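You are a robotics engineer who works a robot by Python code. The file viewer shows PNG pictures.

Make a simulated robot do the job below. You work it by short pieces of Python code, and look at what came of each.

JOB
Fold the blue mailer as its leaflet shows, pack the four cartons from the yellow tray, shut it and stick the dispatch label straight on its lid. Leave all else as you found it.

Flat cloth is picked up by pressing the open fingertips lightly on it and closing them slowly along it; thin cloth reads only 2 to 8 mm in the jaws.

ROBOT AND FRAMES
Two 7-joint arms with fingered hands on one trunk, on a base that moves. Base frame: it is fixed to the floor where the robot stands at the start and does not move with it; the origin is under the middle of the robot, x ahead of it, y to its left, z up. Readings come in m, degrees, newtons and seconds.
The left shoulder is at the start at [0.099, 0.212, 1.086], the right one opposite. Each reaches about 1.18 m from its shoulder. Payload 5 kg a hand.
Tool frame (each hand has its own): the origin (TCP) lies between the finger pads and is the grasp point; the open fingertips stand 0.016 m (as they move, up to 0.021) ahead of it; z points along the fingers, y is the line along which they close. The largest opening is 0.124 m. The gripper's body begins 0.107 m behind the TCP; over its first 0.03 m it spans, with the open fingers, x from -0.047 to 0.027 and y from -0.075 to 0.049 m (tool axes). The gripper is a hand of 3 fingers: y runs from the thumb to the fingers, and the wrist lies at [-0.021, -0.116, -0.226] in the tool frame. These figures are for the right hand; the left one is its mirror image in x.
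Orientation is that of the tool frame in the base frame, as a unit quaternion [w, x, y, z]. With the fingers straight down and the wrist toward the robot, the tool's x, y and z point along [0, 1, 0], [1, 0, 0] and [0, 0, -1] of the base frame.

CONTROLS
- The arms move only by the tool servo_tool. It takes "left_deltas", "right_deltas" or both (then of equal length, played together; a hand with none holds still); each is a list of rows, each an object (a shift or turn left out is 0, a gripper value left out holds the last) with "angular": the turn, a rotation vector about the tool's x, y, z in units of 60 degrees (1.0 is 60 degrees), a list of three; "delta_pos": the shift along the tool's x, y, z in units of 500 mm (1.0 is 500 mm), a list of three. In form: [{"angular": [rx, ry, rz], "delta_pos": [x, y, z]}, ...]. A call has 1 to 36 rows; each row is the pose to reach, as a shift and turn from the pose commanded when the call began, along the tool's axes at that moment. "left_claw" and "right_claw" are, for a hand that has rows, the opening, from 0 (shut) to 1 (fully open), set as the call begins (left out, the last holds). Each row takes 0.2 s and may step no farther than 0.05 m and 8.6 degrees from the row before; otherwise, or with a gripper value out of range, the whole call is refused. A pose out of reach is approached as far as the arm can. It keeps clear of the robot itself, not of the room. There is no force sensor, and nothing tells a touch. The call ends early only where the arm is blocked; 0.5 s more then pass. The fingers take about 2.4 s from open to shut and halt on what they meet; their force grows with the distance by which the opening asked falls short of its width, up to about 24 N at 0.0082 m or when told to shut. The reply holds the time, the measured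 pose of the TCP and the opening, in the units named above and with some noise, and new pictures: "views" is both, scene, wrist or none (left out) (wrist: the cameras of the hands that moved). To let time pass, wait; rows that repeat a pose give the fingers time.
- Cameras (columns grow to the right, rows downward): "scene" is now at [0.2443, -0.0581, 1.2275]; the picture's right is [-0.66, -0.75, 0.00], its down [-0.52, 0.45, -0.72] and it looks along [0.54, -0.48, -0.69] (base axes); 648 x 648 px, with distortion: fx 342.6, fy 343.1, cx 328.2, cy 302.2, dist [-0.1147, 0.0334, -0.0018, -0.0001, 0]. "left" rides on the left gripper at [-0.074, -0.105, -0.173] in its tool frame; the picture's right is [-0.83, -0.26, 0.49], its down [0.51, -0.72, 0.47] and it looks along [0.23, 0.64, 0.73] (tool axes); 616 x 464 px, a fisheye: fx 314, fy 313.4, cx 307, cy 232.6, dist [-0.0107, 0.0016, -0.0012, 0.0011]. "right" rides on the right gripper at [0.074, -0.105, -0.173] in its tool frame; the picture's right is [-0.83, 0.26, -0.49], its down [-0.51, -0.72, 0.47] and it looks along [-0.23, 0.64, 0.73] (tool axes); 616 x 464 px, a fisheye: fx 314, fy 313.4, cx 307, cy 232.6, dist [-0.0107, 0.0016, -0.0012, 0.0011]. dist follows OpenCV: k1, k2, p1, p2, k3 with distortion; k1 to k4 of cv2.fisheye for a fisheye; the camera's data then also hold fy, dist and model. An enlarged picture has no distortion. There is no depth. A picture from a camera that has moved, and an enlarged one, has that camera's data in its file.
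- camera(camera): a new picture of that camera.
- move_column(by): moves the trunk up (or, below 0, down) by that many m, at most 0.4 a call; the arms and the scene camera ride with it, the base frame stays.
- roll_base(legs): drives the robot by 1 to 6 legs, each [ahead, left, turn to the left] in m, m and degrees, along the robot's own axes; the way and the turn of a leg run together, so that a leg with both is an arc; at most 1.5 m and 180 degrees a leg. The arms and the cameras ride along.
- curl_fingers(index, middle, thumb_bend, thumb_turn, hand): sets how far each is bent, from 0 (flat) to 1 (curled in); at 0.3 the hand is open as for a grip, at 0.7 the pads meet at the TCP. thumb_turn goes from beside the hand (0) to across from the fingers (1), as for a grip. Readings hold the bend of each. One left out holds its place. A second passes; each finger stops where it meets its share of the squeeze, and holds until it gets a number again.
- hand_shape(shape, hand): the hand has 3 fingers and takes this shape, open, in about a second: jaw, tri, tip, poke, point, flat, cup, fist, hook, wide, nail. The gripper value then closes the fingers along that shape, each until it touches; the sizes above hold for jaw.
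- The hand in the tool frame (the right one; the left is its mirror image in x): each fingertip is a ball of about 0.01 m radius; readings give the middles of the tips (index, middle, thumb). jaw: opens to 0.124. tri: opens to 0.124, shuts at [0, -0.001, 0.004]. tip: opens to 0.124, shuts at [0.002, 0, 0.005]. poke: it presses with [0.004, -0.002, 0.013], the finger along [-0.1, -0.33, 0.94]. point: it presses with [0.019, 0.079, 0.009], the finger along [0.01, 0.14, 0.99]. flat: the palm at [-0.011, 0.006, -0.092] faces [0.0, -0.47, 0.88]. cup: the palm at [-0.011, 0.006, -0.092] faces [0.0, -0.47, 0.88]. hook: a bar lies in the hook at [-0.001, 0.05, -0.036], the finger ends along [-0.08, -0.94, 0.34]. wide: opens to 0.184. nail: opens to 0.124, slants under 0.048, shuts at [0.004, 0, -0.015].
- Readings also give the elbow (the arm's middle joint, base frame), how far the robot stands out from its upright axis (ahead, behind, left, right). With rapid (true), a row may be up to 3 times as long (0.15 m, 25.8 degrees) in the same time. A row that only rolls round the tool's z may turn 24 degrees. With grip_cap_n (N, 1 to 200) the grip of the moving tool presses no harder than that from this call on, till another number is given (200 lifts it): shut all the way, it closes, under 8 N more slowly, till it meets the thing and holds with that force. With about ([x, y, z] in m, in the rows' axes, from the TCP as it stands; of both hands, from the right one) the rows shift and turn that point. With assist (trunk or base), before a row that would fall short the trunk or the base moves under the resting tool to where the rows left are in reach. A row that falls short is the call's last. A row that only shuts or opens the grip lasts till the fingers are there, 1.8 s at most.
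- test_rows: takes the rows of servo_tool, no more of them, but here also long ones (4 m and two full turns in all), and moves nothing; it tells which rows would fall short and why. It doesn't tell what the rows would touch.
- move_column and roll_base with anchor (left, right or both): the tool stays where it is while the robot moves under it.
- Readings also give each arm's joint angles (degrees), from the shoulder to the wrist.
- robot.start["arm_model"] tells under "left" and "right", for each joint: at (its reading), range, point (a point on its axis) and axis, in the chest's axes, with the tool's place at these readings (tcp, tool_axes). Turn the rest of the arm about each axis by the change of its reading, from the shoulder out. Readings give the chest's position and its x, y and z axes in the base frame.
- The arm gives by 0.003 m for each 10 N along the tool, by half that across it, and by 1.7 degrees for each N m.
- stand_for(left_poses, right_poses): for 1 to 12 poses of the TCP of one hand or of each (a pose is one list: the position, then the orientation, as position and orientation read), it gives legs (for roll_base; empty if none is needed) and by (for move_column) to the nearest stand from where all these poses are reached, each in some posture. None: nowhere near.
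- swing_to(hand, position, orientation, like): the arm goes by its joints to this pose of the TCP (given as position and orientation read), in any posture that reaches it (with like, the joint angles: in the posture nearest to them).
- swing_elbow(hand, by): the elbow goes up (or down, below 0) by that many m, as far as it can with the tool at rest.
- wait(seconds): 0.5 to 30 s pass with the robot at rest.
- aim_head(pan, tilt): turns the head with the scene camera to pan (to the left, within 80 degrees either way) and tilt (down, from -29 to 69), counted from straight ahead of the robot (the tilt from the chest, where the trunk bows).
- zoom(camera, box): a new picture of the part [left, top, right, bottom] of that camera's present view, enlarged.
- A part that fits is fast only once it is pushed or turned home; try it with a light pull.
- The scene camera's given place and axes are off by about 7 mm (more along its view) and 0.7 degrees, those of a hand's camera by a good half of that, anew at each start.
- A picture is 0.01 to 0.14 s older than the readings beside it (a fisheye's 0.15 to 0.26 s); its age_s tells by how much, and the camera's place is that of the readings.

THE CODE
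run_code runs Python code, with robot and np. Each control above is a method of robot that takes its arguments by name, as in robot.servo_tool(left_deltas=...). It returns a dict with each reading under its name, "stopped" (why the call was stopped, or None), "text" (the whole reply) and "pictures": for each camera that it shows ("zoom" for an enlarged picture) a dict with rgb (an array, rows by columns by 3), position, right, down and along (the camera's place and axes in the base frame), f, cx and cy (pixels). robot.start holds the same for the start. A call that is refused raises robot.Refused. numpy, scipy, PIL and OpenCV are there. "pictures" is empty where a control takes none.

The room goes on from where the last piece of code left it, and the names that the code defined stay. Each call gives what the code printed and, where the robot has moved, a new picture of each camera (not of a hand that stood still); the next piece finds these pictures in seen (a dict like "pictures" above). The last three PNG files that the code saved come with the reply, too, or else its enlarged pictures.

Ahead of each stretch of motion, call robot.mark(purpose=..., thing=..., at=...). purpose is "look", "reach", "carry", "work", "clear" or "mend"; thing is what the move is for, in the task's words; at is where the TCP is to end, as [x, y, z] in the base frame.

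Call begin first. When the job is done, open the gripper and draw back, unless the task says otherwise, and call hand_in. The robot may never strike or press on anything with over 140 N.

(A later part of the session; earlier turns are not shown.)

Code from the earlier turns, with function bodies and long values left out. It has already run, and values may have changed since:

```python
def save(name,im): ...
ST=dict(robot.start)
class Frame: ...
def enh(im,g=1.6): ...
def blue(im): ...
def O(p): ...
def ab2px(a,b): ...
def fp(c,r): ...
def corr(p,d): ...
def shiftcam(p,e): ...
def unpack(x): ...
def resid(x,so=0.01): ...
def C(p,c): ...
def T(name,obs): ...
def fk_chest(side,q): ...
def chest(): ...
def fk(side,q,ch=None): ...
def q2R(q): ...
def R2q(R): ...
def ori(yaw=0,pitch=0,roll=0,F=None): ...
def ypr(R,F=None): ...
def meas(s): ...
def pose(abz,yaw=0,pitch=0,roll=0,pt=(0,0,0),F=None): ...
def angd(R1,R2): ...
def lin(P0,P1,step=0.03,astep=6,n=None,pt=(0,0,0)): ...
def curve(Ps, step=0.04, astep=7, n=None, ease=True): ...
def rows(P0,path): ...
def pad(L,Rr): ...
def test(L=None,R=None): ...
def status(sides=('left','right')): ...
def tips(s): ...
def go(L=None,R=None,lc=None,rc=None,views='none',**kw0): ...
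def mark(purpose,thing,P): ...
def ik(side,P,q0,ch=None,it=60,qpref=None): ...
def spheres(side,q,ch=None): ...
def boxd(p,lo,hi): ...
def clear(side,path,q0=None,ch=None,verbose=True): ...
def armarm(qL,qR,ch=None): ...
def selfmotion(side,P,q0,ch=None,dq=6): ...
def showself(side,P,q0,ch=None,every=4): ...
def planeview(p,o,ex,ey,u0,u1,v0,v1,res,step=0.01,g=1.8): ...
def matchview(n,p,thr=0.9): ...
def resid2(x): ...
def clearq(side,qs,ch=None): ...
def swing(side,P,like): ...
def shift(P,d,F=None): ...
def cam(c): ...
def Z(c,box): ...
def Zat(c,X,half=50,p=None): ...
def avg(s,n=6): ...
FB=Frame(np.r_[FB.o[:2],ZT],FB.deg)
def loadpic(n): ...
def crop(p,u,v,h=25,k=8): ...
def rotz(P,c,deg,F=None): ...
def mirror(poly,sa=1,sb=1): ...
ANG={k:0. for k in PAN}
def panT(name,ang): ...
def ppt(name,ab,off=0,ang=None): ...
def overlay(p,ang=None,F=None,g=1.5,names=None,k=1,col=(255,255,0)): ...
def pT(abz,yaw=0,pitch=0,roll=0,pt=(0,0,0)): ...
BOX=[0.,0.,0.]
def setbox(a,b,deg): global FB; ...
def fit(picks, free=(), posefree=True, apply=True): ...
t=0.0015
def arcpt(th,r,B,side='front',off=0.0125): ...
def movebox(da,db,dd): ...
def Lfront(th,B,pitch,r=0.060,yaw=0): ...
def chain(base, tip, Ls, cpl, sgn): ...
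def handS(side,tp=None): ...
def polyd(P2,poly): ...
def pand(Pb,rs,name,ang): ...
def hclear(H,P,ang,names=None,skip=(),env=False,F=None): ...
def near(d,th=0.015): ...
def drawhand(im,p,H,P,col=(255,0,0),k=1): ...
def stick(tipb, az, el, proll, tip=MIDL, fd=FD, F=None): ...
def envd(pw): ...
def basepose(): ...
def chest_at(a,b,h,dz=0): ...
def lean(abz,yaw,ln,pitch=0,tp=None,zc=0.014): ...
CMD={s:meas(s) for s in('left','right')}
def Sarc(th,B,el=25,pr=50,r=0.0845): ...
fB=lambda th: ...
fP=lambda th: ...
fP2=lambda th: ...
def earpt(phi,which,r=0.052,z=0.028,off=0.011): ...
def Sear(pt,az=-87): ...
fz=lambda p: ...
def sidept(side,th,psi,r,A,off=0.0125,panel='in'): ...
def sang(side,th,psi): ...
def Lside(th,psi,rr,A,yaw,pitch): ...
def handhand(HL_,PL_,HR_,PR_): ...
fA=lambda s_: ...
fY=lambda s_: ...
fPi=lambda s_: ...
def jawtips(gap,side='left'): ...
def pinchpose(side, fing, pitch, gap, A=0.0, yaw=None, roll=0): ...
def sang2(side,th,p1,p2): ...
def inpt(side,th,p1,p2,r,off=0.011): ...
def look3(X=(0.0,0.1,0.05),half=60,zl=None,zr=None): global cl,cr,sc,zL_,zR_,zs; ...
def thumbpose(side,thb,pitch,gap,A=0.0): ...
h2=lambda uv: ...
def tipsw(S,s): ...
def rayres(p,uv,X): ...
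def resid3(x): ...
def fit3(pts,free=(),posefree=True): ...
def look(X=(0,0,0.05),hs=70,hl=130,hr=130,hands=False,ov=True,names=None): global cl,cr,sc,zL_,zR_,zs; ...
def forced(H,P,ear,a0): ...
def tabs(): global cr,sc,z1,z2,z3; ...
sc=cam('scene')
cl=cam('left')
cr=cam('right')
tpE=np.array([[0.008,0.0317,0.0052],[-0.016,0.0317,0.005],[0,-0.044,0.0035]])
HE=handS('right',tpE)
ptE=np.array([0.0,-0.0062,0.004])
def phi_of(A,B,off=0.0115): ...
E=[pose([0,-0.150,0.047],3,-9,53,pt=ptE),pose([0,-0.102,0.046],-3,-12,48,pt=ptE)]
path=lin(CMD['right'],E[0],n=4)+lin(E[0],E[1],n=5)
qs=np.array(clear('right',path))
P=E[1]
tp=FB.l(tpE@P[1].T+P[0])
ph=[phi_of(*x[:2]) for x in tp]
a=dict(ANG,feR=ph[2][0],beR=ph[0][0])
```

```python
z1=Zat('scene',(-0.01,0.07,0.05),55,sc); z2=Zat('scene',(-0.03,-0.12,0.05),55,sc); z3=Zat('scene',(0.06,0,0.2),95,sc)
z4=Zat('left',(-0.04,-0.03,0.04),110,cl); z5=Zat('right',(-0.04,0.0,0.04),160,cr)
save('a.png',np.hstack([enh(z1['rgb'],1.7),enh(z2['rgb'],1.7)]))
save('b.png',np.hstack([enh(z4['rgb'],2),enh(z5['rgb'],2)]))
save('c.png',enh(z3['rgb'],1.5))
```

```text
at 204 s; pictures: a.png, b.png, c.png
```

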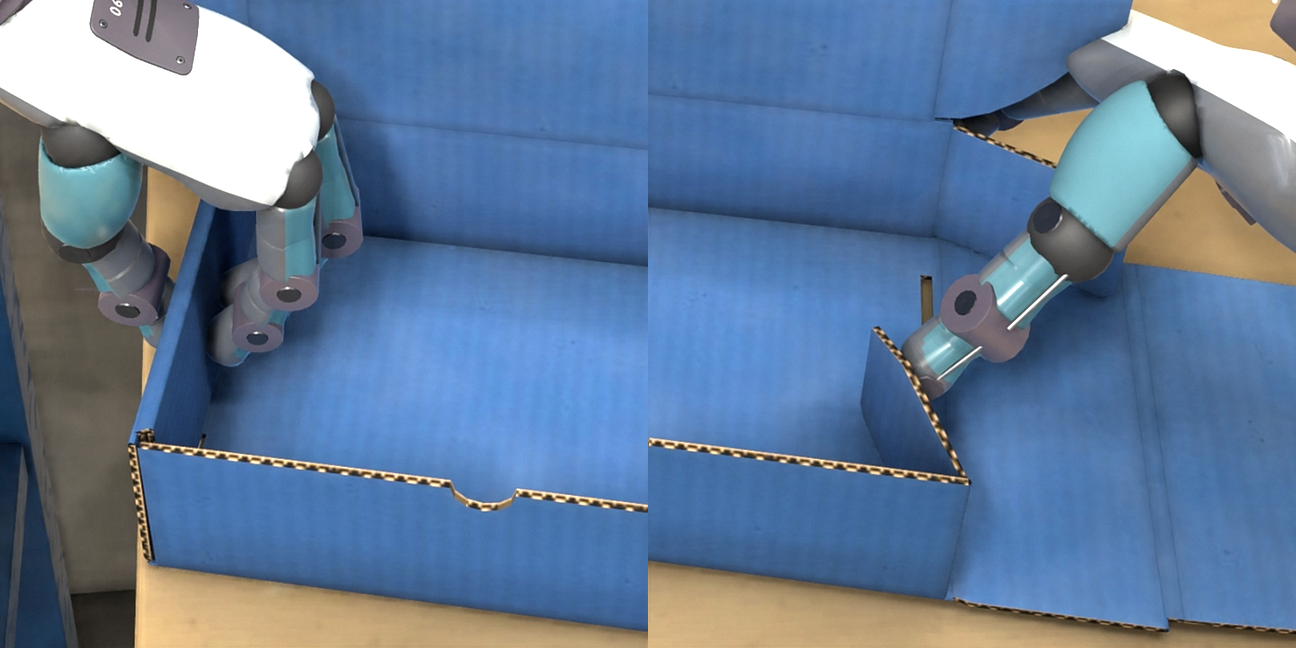

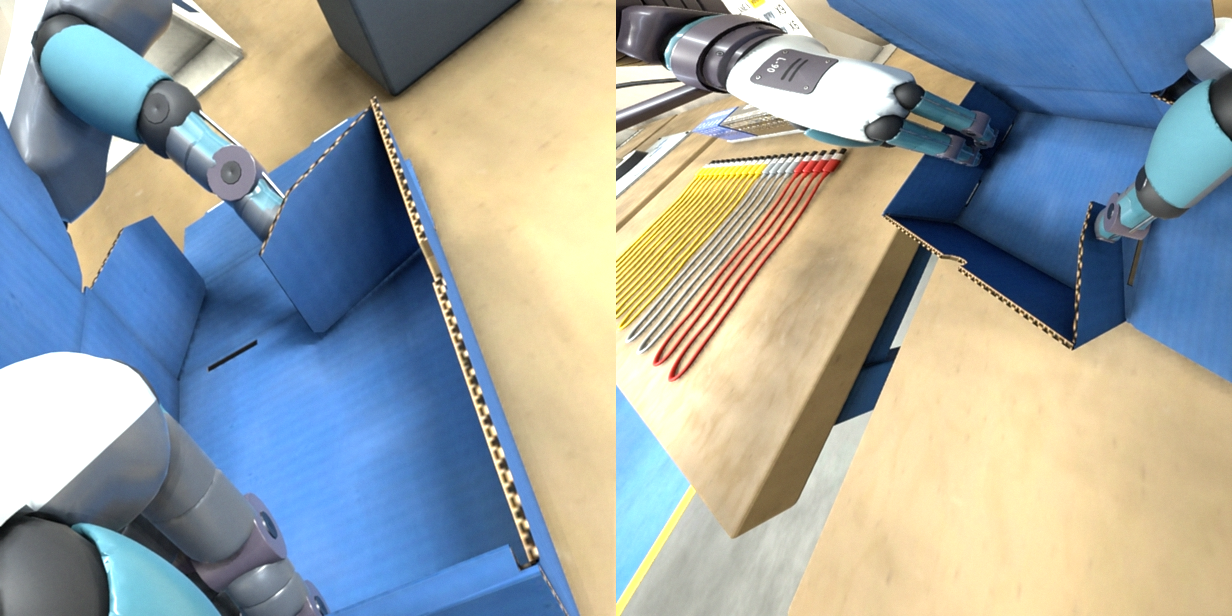

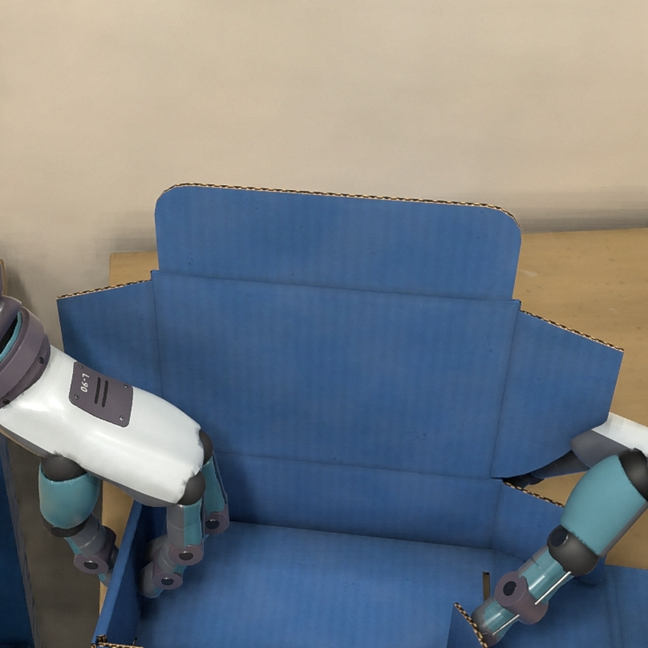

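```python
picks=[(z2,'base',(.058,-.1147),t,(926-648,276)),(z4,'base',(.058,-.1147),t,(208,369)),(z4,'base',(.026,-.1147),t,(257,342)),(z5,'base',(-.058,-.1147),t,(1131-616,284)),
(z1,'front',(-.1525,.118),0,(140,446)),(z2,'front',(-.1525,-.118),0,(968-648,481)),(z4,'front',(-.1525,.118),0,(534,561)),(z4,'front',(-.1525,-.118),0,(373,99)),(z5,'front',(-.1525,.118),0,(885-616,215)),(z5,'front',(-.1525,-.118),0,(1074-616,346)),
(z2,'feR',(-.135,-.1925),0,(875-648,328)),(z4,'feR',(-.135,-.1925),0,(261,253)),(z4,'beR',(.135,-.1925),0,(153,217)),(z2,'back',(.1525,-.118),0,(953-648,121)),
(z3,'duL',(.278,.173),0,(57,297)),(z3,'duR',(.278,-.173),0,(623,350)),(z2,'outR',(-.08,-.1945),0,(1168-648,629))]
ANG.update(beR=25); BOX[2]=-13
s=fit(picks,free=('front','back','lid','feR','beR'))
status()
look((0,-0.02,0.05),95,170,190)
```

```text
pose [ -0.0338   0.1403 -12.8268] {'front': 88.4, 'back': 89.1, 'lid': 3.4, 'feR': 113.0, 'beR': 19.3} res mm [0.8 4.5 3.9 2.9 1.7 1.9 2.7 3.1 0.5 2.7 1.3 2.7 2.9 0.8 3.1 1.7 1.3]
left tcp [-0.0006  0.1164  0.0394] ypr [-79.5  -0.2   0.1] err mm [-0.4  0.2  1.4] deg 0.3 gap 0.0117 jaw [0.71, 0.68, 0.66, 1.0]
    tips [[-0.0084, 0.0082, 0.0036], [0.0155, 0.0145, 0.0033], [0.0012, -0.0135, 0.0023]] -> [[-0.0073, 0.1068, 0.0358], [0.0173, 0.105, 0.0361], [-0.0018, 0.1299, 0.0372]]
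    q [106.5, 35.7, -115.5, 94.3, -59.8, 36.8, 125.0] elbow [-0.3   0.49  0.46]
right tcp [ 0.0396 -0.1045  0.0493] ypr [  5.9 -12.   48.1] err mm [-0.1 -0.8  2. ] deg 0.3 gap 0.0966 wide [0.43, 0.43, 0.35, 0.98]
    tips [[0.0087, 0.0504, 0.0051], [-0.0143, 0.0507, 0.0046], [-0.0001, -0.0639, 0.004]] -> [[0.0883, -0.0898, 0.0418], [0.0867, -0.1058, 0.0253], [-0.0234, -0.108, 0.0599]]
    q [82.3, 67.1, -94.9, 109.6, 63.7, -17.9, 80.9] elbow [-0.25 -0.63  0.38]
at 204 s; pictures: a.png
```

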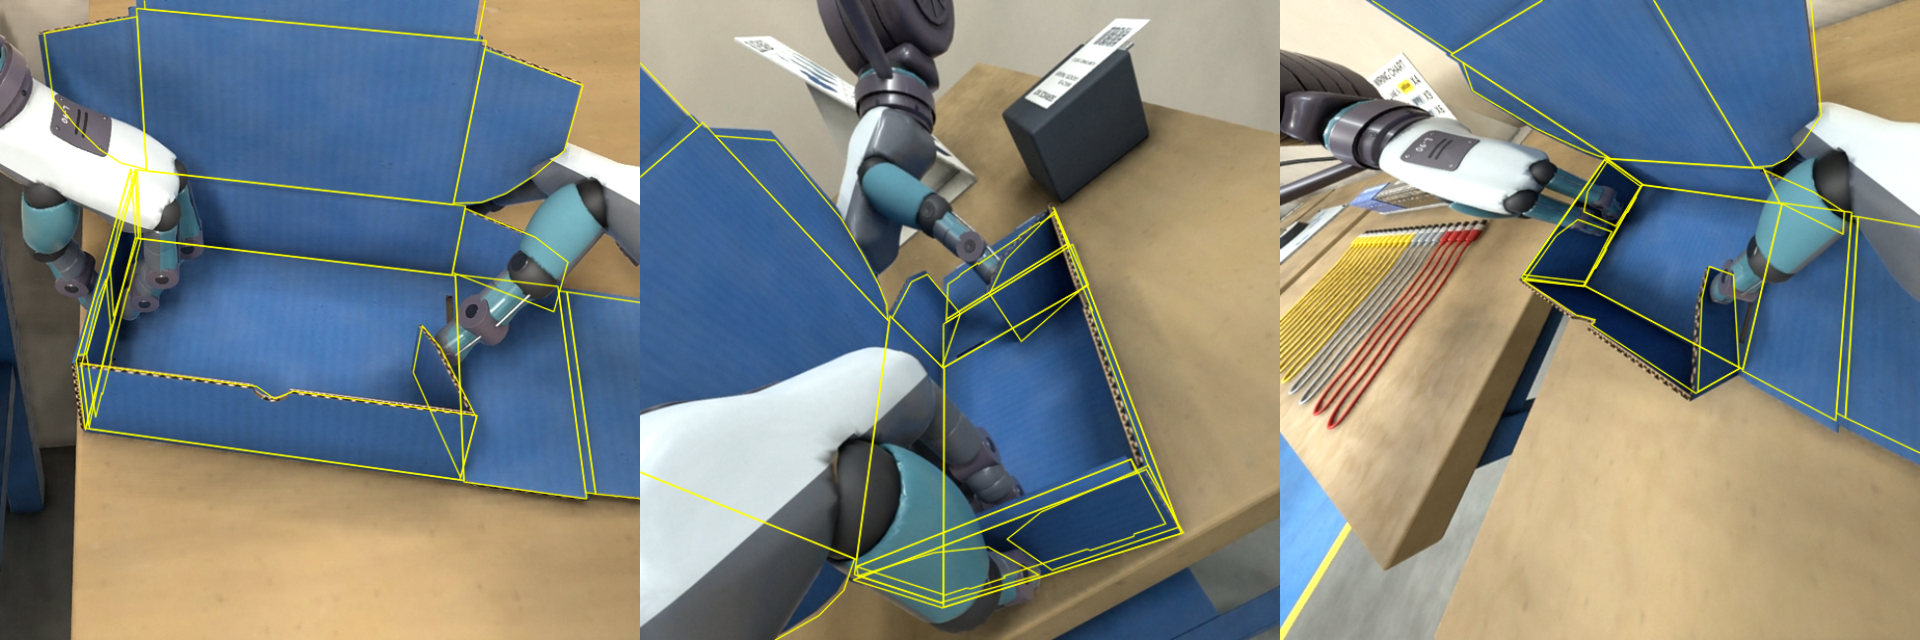

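```python
tpE=jawtips(0.053,'right'); HE=handS('right',tpE); idxE=tpE[0]
HRn=handS('right'); idxN=np.array(ST['right_fingertips'][0])
R1=pose([0.094,-0.135,0.046],5,-12,48,pt=idxN); R2=pose([0.092,-0.182,0.050],3,-12,48,pt=idxN)
path=curve([CMD['right'],R1,R2],step=0.02)
qs=np.array(clear('right',path)); print(qs[:,5].round(0),qs[:,4].round(0),qs[:,0].round(0))
for P in path: print(near(hclear(HRn,P,dict(ANG,feR=80,beR=10),env=True),0.008))
PL=shift(CMD['left'],(0,0,-0.005))
mark('mend','back right ear of the mailer',R2)
r=go(R=path,L=lin(CMD['left'],PL,n=len(path)))
status()
ANG.update(feR=78,beR=10,lid=0)
look((0,-0.02,0.05),95,170,190)
```

```text
right ikerr 0.0002 qend [  86.   75. -100.  109.   82.  -14.   62.] {'table': (np.float64(0.07), 'back', 0), 'printer': (np.float64(0.067), 'flange', 5)}
[-18. -17. -16. -15. -15. -14.] [65. 70. 74. 77. 80. 82.] [83. 84. 85. 86. 86. 86.]
{'back': (-0.0013, 'midT'), 'feR': (-0.01, 'thb2'), 'beR': (-0.0013, 'midT'), 'duR': (0.0002, 'palm')}
{'back': (0.002, 'idxT'), 'feR': (-0.0069, 'thbT'), 'beR': (0.0021, 'idxT')}
{'beR': (0.006, 'idxT')}
{}
{}
{}
left tcp [-0.0003  0.1153  0.0377] ypr [-79.5  -0.1   0.2] err mm [-0.2 -0.9  4.7] deg 0.3 gap 0.0108 jaw [0.71, 0.68, 0.67, 1.0]
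    tips [[-0.0084, 0.0082, 0.0036], [0.0155, 0.0145, 0.0033], [0.0006, -0.0146, 0.0025]] -> [[-0.007, 0.1057, 0.034], [0.0176, 0.1039, 0.0344], [-0.0023, 0.1298, 0.0352]]
    q [106.3, 35.6, -115.4, 94.1, -59.9, 36.7, 124.9] elbow [-0.3   0.49  0.46]
right tcp [ 0.0444 -0.1938  0.0591] ypr [  3.1 -12.   48.1] err mm [1.8 0.4 1.6] deg 0.2 gap 0.0957 wide [0.39, 0.39, 0.39, 0.99]
    tips [[0.0096, 0.057, 0.0045], [-0.0152, 0.0575, 0.0053], [0.0001, -0.0593, 0.0031]] -> [[0.1004, -0.181, 0.0513], [0.0978, -0.1971, 0.0327], [-0.0141, -0.1946, 0.0694]]
    q [85.9, 75.0, -99.3, 108.9, 84.4, -14.5, 60.4] elbow [-0.31 -0.66  0.42]
at 206 s; pictures: scene, right, a.png
```

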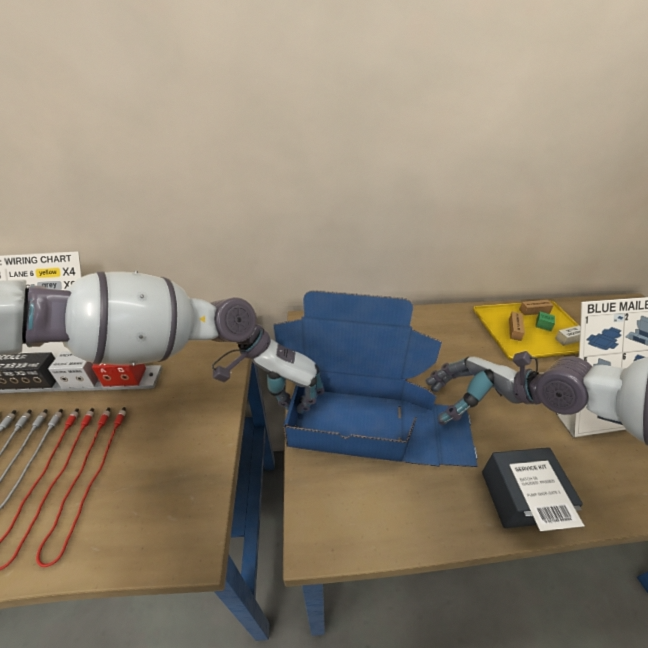

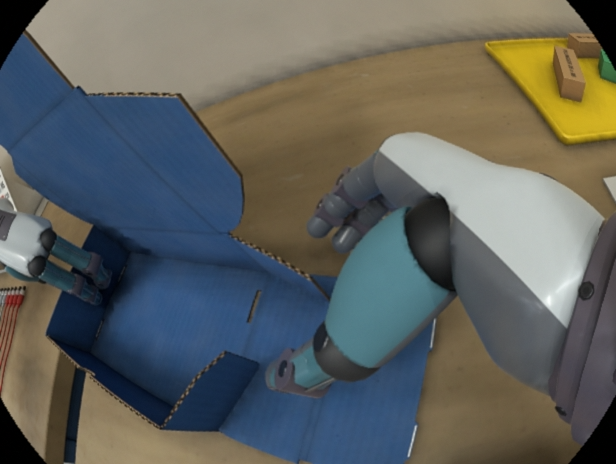

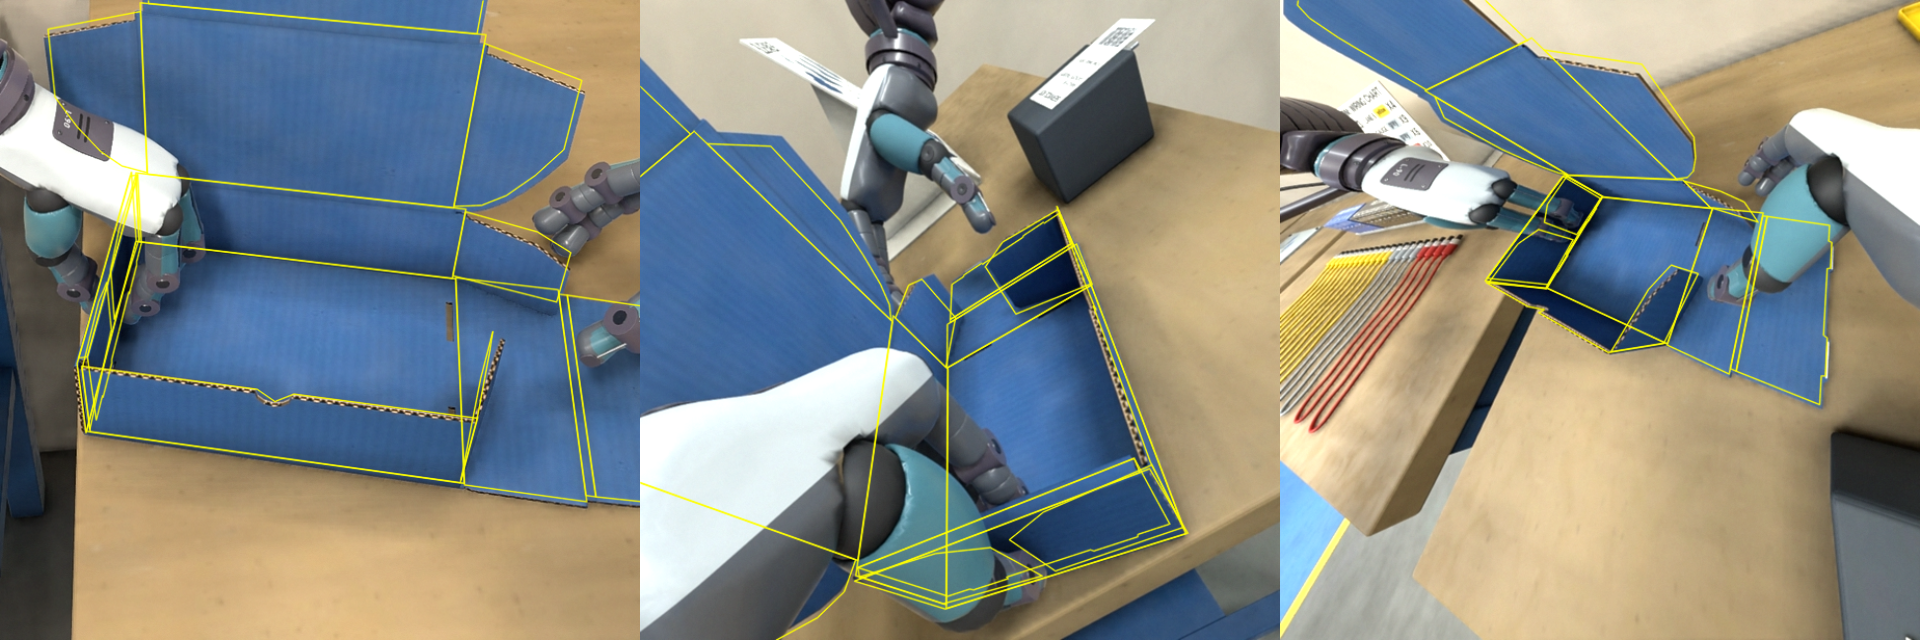

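```python
z1=Zat('scene',(-0.01,0.07,0.05),55,sc); z2=Zat('scene',(0,-0.12,0.05),55,sc); z5=Zat('right',(0,-0.09,0.03),110,cr)
save('a.png',np.hstack([enh(z1['rgb'],1.7),enh(z2['rgb'],1.7),np.pad(enh(z5['rgb'],2),((0,32),(0,0),(0,0)))]))
```

```text
at 206 s; pictures: a.png
```

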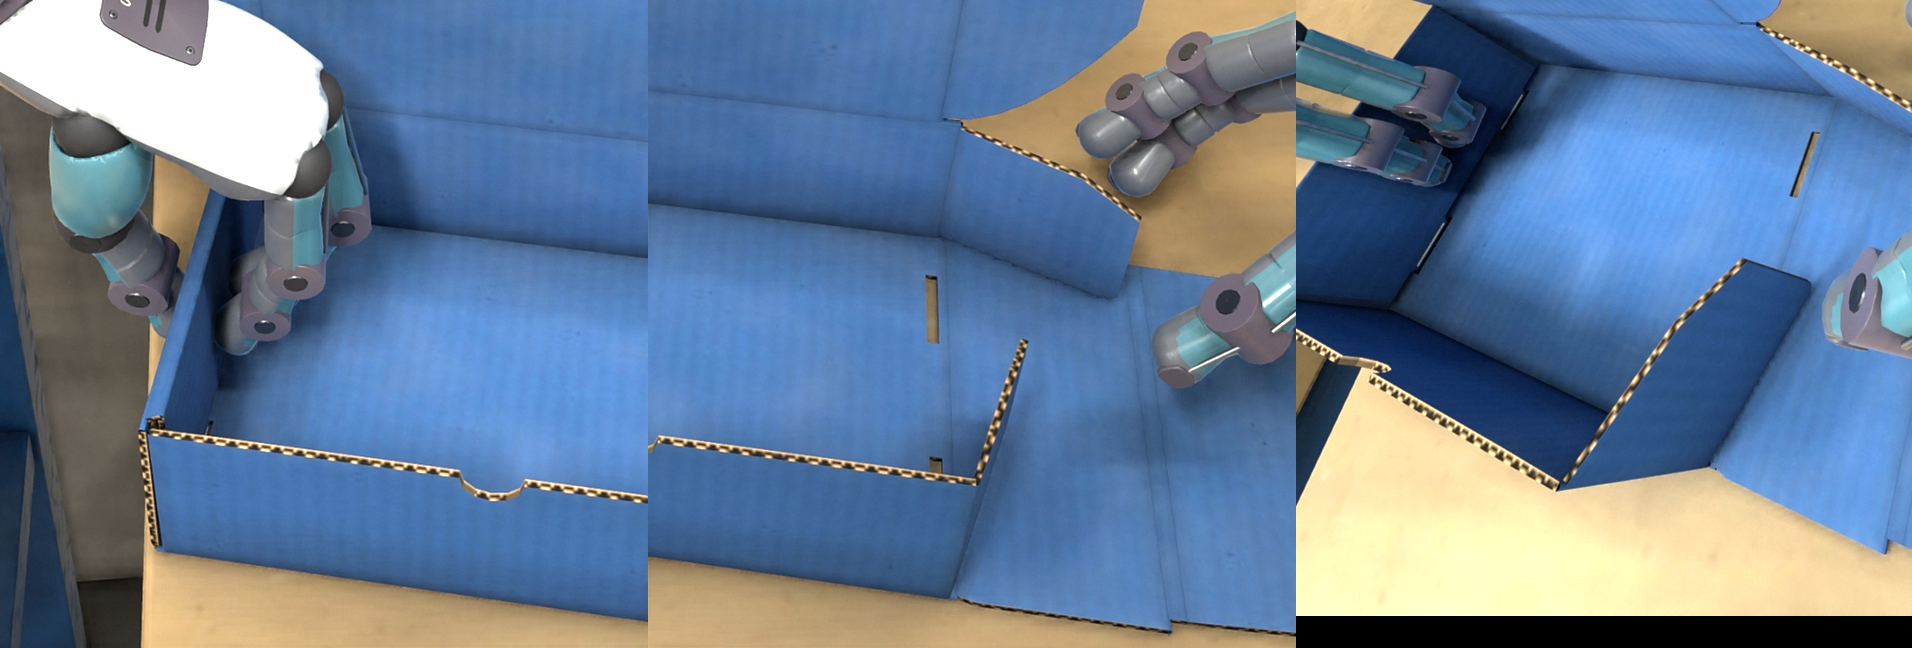

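```python
picks=[(z2,'base',(.058,-.1147),t,(931-648,276)),(z2,'base',(.026,-.1147),t,(933.5-648,343)),(z2,'base',(-.026,-.1147),t,(936-648,458)),(z5,'base',(.058,-.1147),t,(1816-1296,132)),(z5,'base',(.026,-.1147),t,(1794-1296,197)),
(z1,'front',(-.1525,.118),0,(150,433)),(z2,'front',(-.1525,-.118),0,(978-648,483)),(z5,'front',(-.1525,-.118),0,(1560-1296,487)),
(z2,'feR',(-.135,-.1925),0,(1024-648,341)),(z5,'feR',(-.135,-.1925),0,(1743-1296,261)),(z2,'beR',(.135,-.1925),0,(1140-648,218)),(z2,'back',(.1525,-.118),0,(961-648,123)),(z5,'back',(.1525,-.118),0,(1760-1296,25)),
(z2,'outR',(-.08,-.1945),0,(1171-648,632)),(z5,'outR',(-.08,-.1945),t,(1886-1296,553))]
s=fit(picks,free=('front','back','feR','beR'))
status()
def earc(phi,r): 
    p=np.radians(phi); return np.array([0.079-r*np.sin(p)+0.0112*np.cos(p),-0.118-r*np.cos(p)-0.0112*np.sin(p)])
phis=[18,35,52,70,88,106,126]
E=[pose([*earc(f,0.063-0.0105*np.radians(f-18)),0.048],np.interp(f,[18,126],[3,-1]),-11,48,pt=idxE) for f in phis]
for f,P in zip(phis,E):
    tp=FB.l(tpE@P[1].T+P[0]); ph=[phi_of(*x[:2]) for x in tp]; a=dict(ANG,feR=max(ph[2][0],72) if tp[2][0]<0 else 72,beR=f)
    print(f,tp.round(3).tolist(),np.round(ph,3)[:,0].round(0),near(hclear(HE,P,a,env=True,skip=('thbT','idxT')),0.006))
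```

```text
pose [ -0.0363   0.1397 -12.8992] {'front': 89.6, 'back': 90.3, 'feR': 72.7, 'beR': 19.0} res mm [0.8 0.9 1.2 2.  1.6 1.3 2.  1.8 1.7 1.2 0.5 1.1 2.4 1.3 2.1]
left tcp [0.0019 0.1164 0.0377] ypr [-79.4  -0.1   0.2] err mm [-0.2 -0.9  4.7] deg 0.3 gap 0.0108 jaw [0.71, 0.68, 0.67, 1.0]
    tips [[-0.0084, 0.0082, 0.0036], [0.0155, 0.0145, 0.0033], [0.0006, -0.0146, 0.0025]] -> [[-0.0048, 0.1068, 0.034], [0.0198, 0.105, 0.0344], [-0.0002, 0.1309, 0.0352]]
    q [106.3, 35.6, -115.4, 94.1, -59.9, 36.7, 124.9] elbow [-0.3   0.5   0.46]
right tcp [ 0.047  -0.1927  0.0591] ypr [  3.2 -12.   48.1] err mm [1.8 0.4 1.6] deg 0.2 gap 0.0957 wide [0.39, 0.39, 0.39, 0.99]
    tips [[0.0096, 0.057, 0.0045], [-0.0152, 0.0575, 0.0053], [0.0001, -0.0593, 0.0031]] -> [[0.103, -0.1798, 0.0513], [0.1004, -0.1959, 0.0327], [-0.0115, -0.1936, 0.0694]]
    q [85.9, 75.0, -99.3, 108.9, 84.4, -14.5, 60.4] elbow [-0.3  -0.66  0.42]
18 [[0.07, -0.181, 0.048], [0.068, -0.197, 0.031], [-0.003, -0.191, 0.057]] [18. 16. 52.] {'beR': (0.0038, 'midT')}
35 [[0.054, -0.173, 0.048], [0.052, -0.189, 0.031], [-0.019, -0.183, 0.057]] [35. 30. 50.] {}
52 [[0.041, -0.162, 0.048], [0.039, -0.177, 0.031], [-0.032, -0.17, 0.057]] [52. 43. 52.] {}
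70 [[0.033, -0.147, 0.048], [0.03, -0.162, 0.031], [-0.04, -0.154, 0.057]] [70. 58. 59.] {'beR': (0.0058, 'idx2')}
88 [[0.029, -0.131, 0.048], [0.026, -0.147, 0.031], [-0.044, -0.138, 0.057]] [88. 73. 78.] {'beR': (0.0045, 'idx2')}
106 [[0.031, -0.116, 0.048], [0.028, -0.131, 0.031], [-0.042, -0.122, 0.057]] [106.  88. 103.] {'beR': (0.0029, 'idx2')}
126 [[0.037, -0.102, 0.048], [0.034, -0.117, 0.031], [-0.036, -0.106, 0.057]] [126. 106. 120.] {'feR': (0.0052, 'thb2'), 'beR': (0.0008, 'idx2')}
at 206 s; pictures: none, as the robot has not moved
```

```python
phis=[18,35,52,70,88,106,129]
E=[pose([*earc(f,0.063-0.0105*np.radians(f-18)),0.047],np.interp(f,[18,129],[3,-4]),-11,48,pt=idxE) for f in phis]
E0=shift(E[0],(0.007,0,0))
path=lin(CMD['right'],E0,n=4)+curve([E0]+E,step=0.014)
qs=np.array(clear('right',path)); print(qs[:,5].round(0),qs[:,4].round(0),qs[:,0].round(0))
assert np.abs(qs[:,5]).min()>9
mark('work','right ears of the mailer',E[-1])
r=go(R=path,rc=0.053/0.184)
status()
tp=FB.l(np.array(ST['right_fingertips'])@meas('right')[1].T+meas('right')[0]); print([np.round(phi_of(*x[:2]),3) for x in tp])
ANG.update(feR=126,beR=128)
look((0,-0.04,0.05),85,150,190)
```

```text
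right ikerr 0.0002 qend [ 67.  70. -81. 120.  30. -27. 115.] {'table': (np.float64(0.072), 'back', 3), 'printer': (np.float64(0.041), 'flange', 10)}
[-14. -14. -13. -13. -13. -13. -14. -16. -18. -20. -22. -24. -26. -27.] [82. 81. 79. 78. 74. 66. 58. 50. 44. 38. 35. 32. 31. 30.] [86. 85. 85. 85. 84. 82. 79. 76. 73. 71. 69. 68. 67. 67.]
left tcp [0.0022 0.1163 0.0376] ypr [-79.4  -0.3   0.2] err mm [ 0.1 -1.   4.6] deg 0.4 gap 0.0108 jaw [0.71, 0.68, 0.67, 1.0]
    tips [[-0.0084, 0.0082, 0.0036], [0.0144, 0.0124, 0.0043], [0.0006, -0.0146, 0.0025]] -> [[-0.0045, 0.1067, 0.0339], [0.0186, 0.1068, 0.0333], [0.0001, 0.1308, 0.0352]]
    q [106.3, 35.6, -115.4, 94.1, -59.9, 36.7, 124.9] elbow [-0.3   0.5   0.46]
right tcp [ 0.0036 -0.1066  0.0532] ypr [ -3.7 -10.8  47.9] err mm [ 1.2 -0.2  1.9] deg 0.4 gap 0.0528 wide [0.54, 0.53, 0.53, 1.0]
    tips [[0.009, 0.0355, 0.0048], [-0.0152, 0.0362, 0.005], [0.0004, -0.0373, 0.0028]] -> [[0.0397, -0.0993, 0.0499], [0.036, -0.1152, 0.032], [-0.0331, -0.1019, 0.0587]]
    q [67.1, 70.3, -80.9, 119.8, 30.4, -27.4, 113.8] elbow [-0.29 -0.65  0.36]
[array([130.752,   0.042]), array([109.208,   0.042]), array([122.965,   0.047])]
at 210 s; pictures: scene, right, a.png
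```

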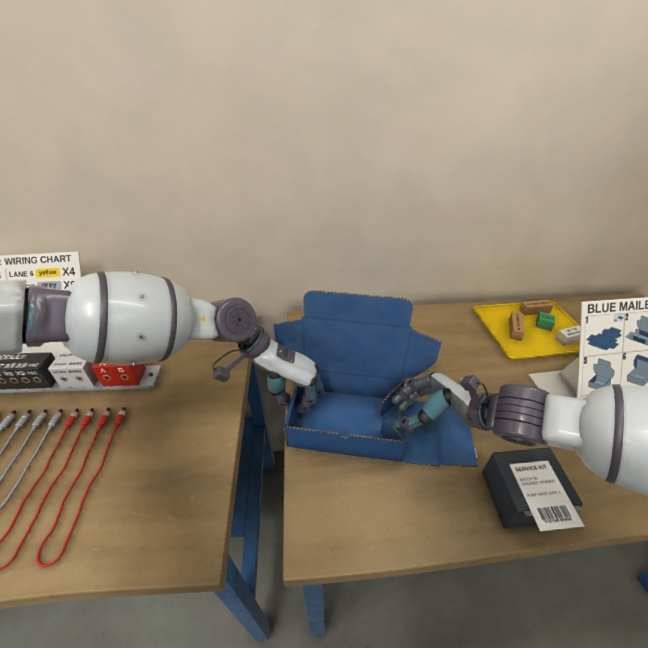

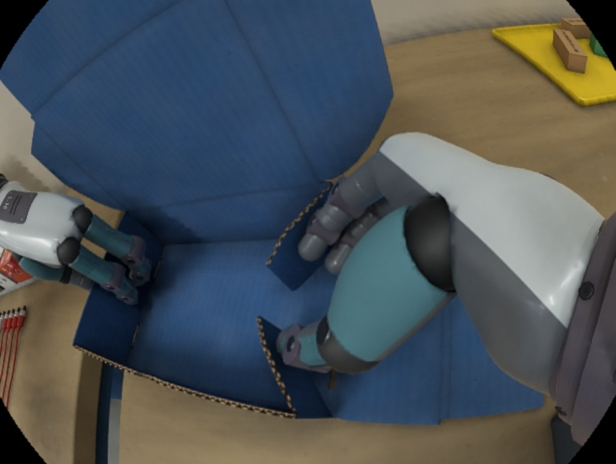

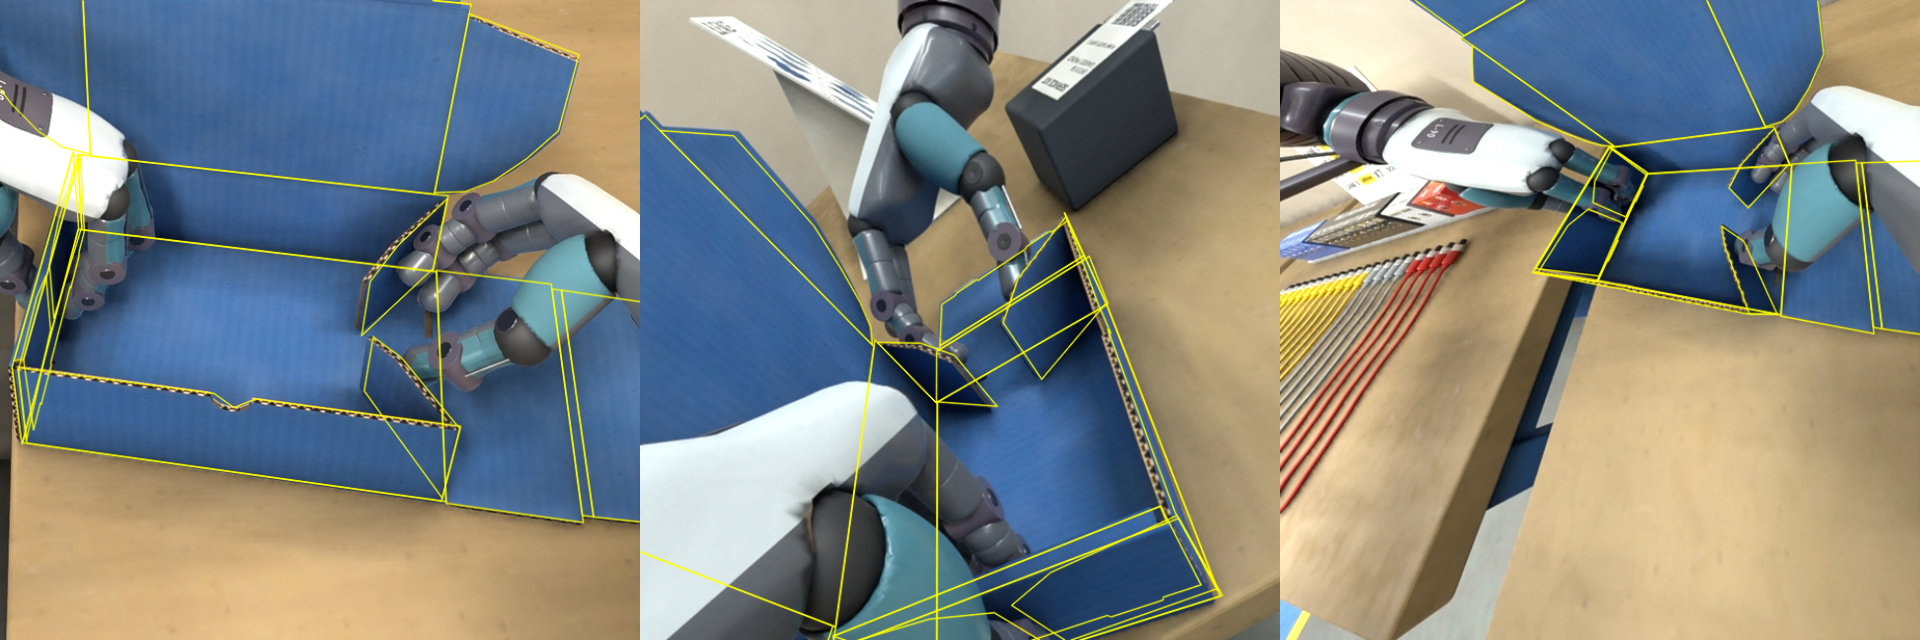

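```python
HE=handS('right'); tpE=np.array(ST['right_fingertips']); idxE=tpE[0]
E8=pose([0.0345,-0.0915,0.047],-8,-11,50,pt=idxE)
tp=FB.l(tpE@E8[1].T+E8[0]); ph=[phi_of(*x[:2]) for x in tp]; print(tp.round(3),np.round(ph,3))
print(near(hclear(HE,E8,dict(ANG,feR=138,beR=138),env=True,skip=('thbT','idxT')),0.01))
E9=pose([0.034,-0.142,0.056],-2,-11,48,pt=idxE)
path=lin(CMD['right'],E8,n=2)+[E8]+lin(E8,E9,n=3)
qs=np.array(clear('right',path)); print(qs[:,5].round(0))
```

```text
[[ 0.034 -0.092  0.047]
 [ 0.03  -0.106  0.029]
 [-0.038 -0.088  0.056]] [[133.603   0.05 ]
 [116.317   0.05 ]
 [139.19    0.049]]
{'feR': (0.0009, 'thb2'), 'beR': (0.0044, 'idx2')}
right ikerr 0.0000 qend [ 70.  75. -85. 120.  38. -21. 106.] {'table': (np.float64(0.068), 'back', 1), 'printer': (np.float64(0.041), 'flange', 3)}
[-29. -31. -31. -28. -24. -21.]
at 210 s; pictures: none, as the robot has not moved
```

```python
E8=pose([0.0355,-0.0895,0.047],-6,-11,50,pt=idxE)
ANG.update(feR=89,beR=89)
fm=tpE[:2].mean(0); HLn=handS('left')
PLa=pose([0.002,0.1172,0.034],-91,0,0)
for yaw,pit,rol,A in((90,0,0,-0.058),(80,0,0,-0.058),(90,8,0,-0.058),(90,0,8,-0.058),(90,0,-8,-0.058)):
    S=pose([A,0.1135,0.089],yaw,pit,rol,pt=fm)
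    print(yaw,pit,rol,FB.l(tpE@S[1].T+S[0]).round(3).tolist(),handhand(HLn,meas('left'),HE,S),handhand(HLn,PLa,HE,S),near(hclear(HE,S,ANG,env=True),0.012))
print(near(hclear(HLn,PLa,ANG,env=True),0.03))
S0=pose([-0.058,0.1135,0.101],90,3,0,pt=fm)
E9=pose([0.034,-0.140,0.060],-2,-10,46,pt=idxE); E10=pose([0.01,-0.14,0.115],8,-5,35,pt=idxE); E11=pose([-0.045,-0.03,0.135],50,0,12,pt=fm); E12=pose([-0.06,0.085,0.118],85,3,0,pt=fm)
path=curve([E8,E9,E10,E11,E12,S0],step=0.04,astep=7.5)
qs=np.array(clear('right',lin(CMD['right'],E8,n=2)+path)); print(len(path)); print(qs.round(0))
for P in path: print(FB.l(P[0]).round(3),near(hclear(HE,P,ANG,env=True),0.012),handhand(HLn,PLa,HE,P))
```

```text
90 0 0 [[-0.07, 0.113, 0.089], [-0.046, 0.114, 0.089], [-0.061, 0.04, 0.091]] (0.009, 'palm', 'mid0') (0.012, 'palm', 'mid0') {'front': (0.0059, 'idxT'), 'feL': (0.0068, 'idxT'), 'outL': (0.0043, 'midT'), 'spL': (0.0002, 'midT'), 'inL': (0.0002, 'midT')}
80 0 0 [[-0.07, 0.115, 0.089], [-0.046, 0.112, 0.089], [-0.074, 0.042, 0.091]] (0.007, 'palm', 'mid0') (0.008, 'palm', 'mid0') {'front': (0.0045, 'thbT'), 'feL': (0.0064, 'idxT'), 'outL': (0.0038, 'idxT'), 'spL': (0.0003, 'idxT'), 'inL': (0.0003, 'idxT')}
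90 8 0 [[-0.07, 0.113, 0.089], [-0.046, 0.114, 0.089], [-0.061, 0.041, 0.081]] (0.01, 'palm', 'mid0') (0.011, 'palm', 'mid0') {'front': (0.0059, 'idxT'), 'feL': (0.0068, 'idxT'), 'outL': (0.0043, 'midT'), 'spL': (0.0003, 'midT'), 'inL': (0.0003, 'midT')}
90 0 8 [[-0.07, 0.113, 0.091], [-0.046, 0.114, 0.087], [-0.061, 0.04, 0.092]] (-0.002, 'palm', 'mid0') (0.002, 'palm', 'mid0') {'front': (0.0074, 'idxT'), 'feL': (0.0063, 'midT'), 'outL': (0.0028, 'midT'), 'spL': (-0.0014, 'midT'), 'inL': (-0.0014, 'midT')}
90 0 -8 [[-0.07, 0.113, 0.087], [-0.046, 0.114, 0.091], [-0.062, 0.04, 0.091]] (0.019, 'palm', 'mid0') (0.021, 'palm', 'mid0') {'front': (0.0046, 'idxT'), 'feL': (0.0052, 'idxT'), 'outL': (0.0034, 'idxT'), 'spL': (-0.0011, 'idxT'), 'inL': (-0.0011, 'idxT')}
{'base': (0.0172, 'midT'), 'feL': (0.0004, 'idxT'), 'beL': (-0.0012, 'thbT'), 'outL': (-0.0015, 'thbT'), 'spL': (0.0122, 'thb2'), 'inL': (-0.005, 'idxT'), 'duL': (0.0185, 'flange'), 'table': (0.0202, 'midT')}
right ikerr 0.0000 qend [ 96.  45. -96. 113.  83. -41. -10.] {'table': (np.float64(0.068), 'back', 1), 'printer': (np.float64(0.043), 'flange', 1)}
19
[[ 65.  70. -79. 120.  27. -28. 118.]
 [ 63.  69. -78. 121.  23. -29. 121.]
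 [ 66.  73. -81. 120.  30. -25. 114.]
 [ 71.  75. -84. 120.  37. -24. 106.]
 [ 75.  77. -87. 123.  42. -26.  98.]
 [ 79.  78. -88. 125.  48. -29.  89.]
 [ 83.  78. -88. 126.  53. -32.  80.]
 [ 85.  77. -89. 126.  57. -33.  71.]
 [ 87.  76. -90. 126.  61. -34.  62.]
 [ 88.  74. -90. 126.  63. -36.  56.]
 [ 90.  72. -90. 127.  64. -39.  50.]
 [ 91.  69. -91. 127.  65. -41.  45.]
 [ 93.  66. -91. 127.  66. -43.  40.]
 [ 94.  64. -92. 127.  67. -45.  35.]
 [ 94.  62. -93. 127.  69. -44.  28.]
 [ 95.  59. -93. 125.  71. -43.  21.]
 [ 96.  56. -94. 123.  73. -42.  14.]
 [ 96.  54. -95. 121.  75. -42.   8.]
 [ 96.  51. -95. 119.  78. -42.   1.]
 [ 96.  48. -95. 117.  80. -41.  -4.]
 [ 96.  45. -96. 113.  83. -41. -10.]]
[ 0.001 -0.127  0.054] {'feR': (-0.0093, 'thbT'), 'beR': (-0.0097, 'idxT')} (0.168, 'mid1', 'idxT')
[-0.001 -0.148  0.062] {'beR': (0.0099, 'idxT')} (0.186, 'mid1', 'idxT')
[-0.011 -0.152  0.079] {} (0.187, 'mid1', 'idxT')
[-0.02  -0.155  0.104] {} (0.189, 'mid1', 'idxT')
[-0.024 -0.155  0.118] {} (0.189, 'mid1', 'idxT')
[-0.027 -0.149  0.124] {} (0.182, 'mid1', 'idxT')
[-0.032 -0.138  0.129] {} (0.17, 'mid1', 'idxT')
[-0.039 -0.123  0.133] {} (0.156, 'mid0', 'idxT')
[-0.047 -0.106  0.136] {} (0.139, 'mid0', 'idxT')
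[-0.055 -0.087  0.139] {} (0.118, 'idx0', 'idx2')
[-0.064 -0.069  0.14 ] {} (0.098, 'idx0', 'idx2')
[-0.071 -0.053  0.14 ] {} (0.084, 'idx0', 'idx2')
[-0.075 -0.037  0.139] {} (0.066, 'idx0', 'mid2')
[-0.075 -0.02   0.137] {} (0.048, 'idx0', 'mid2')
[-0.073 -0.001  0.134] {} (0.031, 'idx0', 'mid2')
[-0.07   0.017  0.13 ] {} (0.016, 'palm', 'mid2')
[-0.068  0.036  0.125] {} (0.008, 'palm', 'mid2')
[-0.065  0.056  0.118] {} (0.011, 'palm', 'mid1')
[-0.061  0.077  0.104] {} (0.012, 'palm', 'mid0')
at 210 s; pictures: none, as the robot has not moved
```

```python
S0=pose([-0.060,0.1125,0.100],90,3,-4,pt=fm)
E9=pose([0.034,-0.138,0.058],-2,-10,47,pt=idxE); E10=pose([0.015,-0.135,0.112],6,-7,37,pt=idxE); E11=pose([-0.055,-0.03,0.13],48,0,12,pt=fm); E12=pose([-0.072,0.085,0.116],82,3,-3,pt=fm)
pathT=curve([E8,E9,E10,E11,E12,S0],step=0.04,astep=7.8)
path=lin(CMD['right'],E8,n=2)+[E8]+pathT
qs=np.array(clear('right',path)); print(len(path))
print([handhand(HLn,meas('left'),HE,P)[0] for P in path]); print([near(hclear(HE,P,ANG,env=True),0.008) for P in pathT])
r=test(R=path+[shift(S0,(0.001,0,-0.025))])
```

```text
right ikerr 0.0000 qend [ 98.  45. -99. 116.  76. -39.  -5.] {'table': (np.float64(0.068), 'back', 1), 'printer': (np.float64(0.041), 'flange', 3)}
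21
[0.145, 0.14, 0.14, 0.171, 0.187, 0.186, 0.186, 0.181, 0.172, 0.159, 0.14, 0.12, 0.101, 0.087, 0.068, 0.051, 0.035, 0.027, 0.024, 0.021, 0.014]
[{'feR': (-0.0081, 'thbT'), 'beR': (-0.0086, 'idxT')}, {}, {}, {}, {}, {}, {}, {}, {}, {}, {}, {}, {}, {}, {}, {}, {}, {}]
every row is in reach
right fingertips at the last pose, as now bent (base frame): [[0.846, -0.084, 0.926], [0.869, -0.093, 0.926], [0.824, -0.153, 0.924]]
at 210 s; pictures: scene
```

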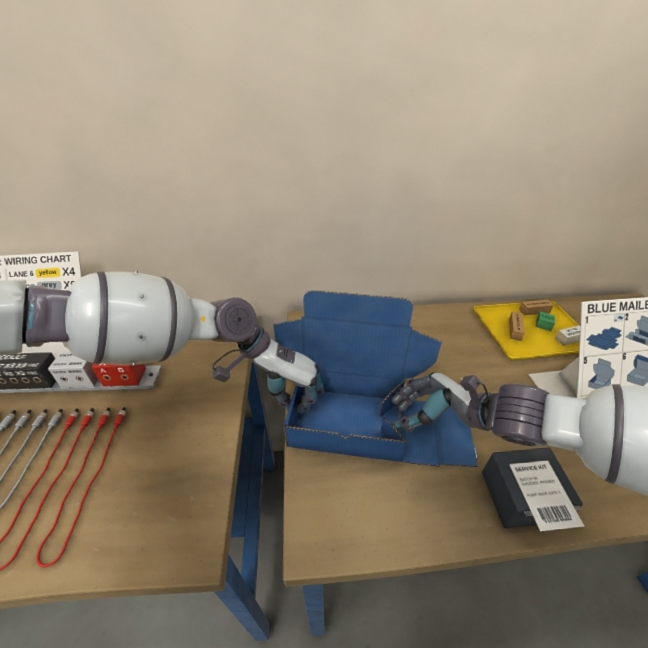

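```python
mark('work','right ears of the mailer',E8)
r=go(R=lin(CMD['right'],E8,n=2))
status(['right'])
mark('clear','right ears of the mailer',E9)
r=go(R=lin(E8,E9,n=3))
sc=cam('scene'); cr=cam('right')
z2=Zat('scene',(0,-0.12,0.05),45,sc); z5=Zat('right',(0,-0.11,0.05),100,cr)
save('a.png',np.hstack([overlay(z2,g=1.7),np.pad(overlay(z5,g=2),((0,32),(0,0),(0,0)))]))
```

```text
right tcp [-0.0005 -0.0955  0.0524] ypr [ -6.  -11.1  50. ] err mm [ 0.4 -0.3  2.4] deg 0.1 gap 0.0529 wide [0.53, 0.53, 0.52, 1.0]
    tips [[0.0085, 0.0357, 0.0047], [-0.0152, 0.0362, 0.005], [0.0004, -0.0373, 0.0028]] -> [[0.036, -0.0902, 0.049], [0.0314, -0.1048, 0.0309], [-0.0369, -0.0893, 0.0581]]
    q [63.2, 69.2, -77.6, 120.6, 24.5, -28.9, 120.6] elbow [-0.3  -0.64  0.34]
at 212 s; pictures: scene, right, a.png
```

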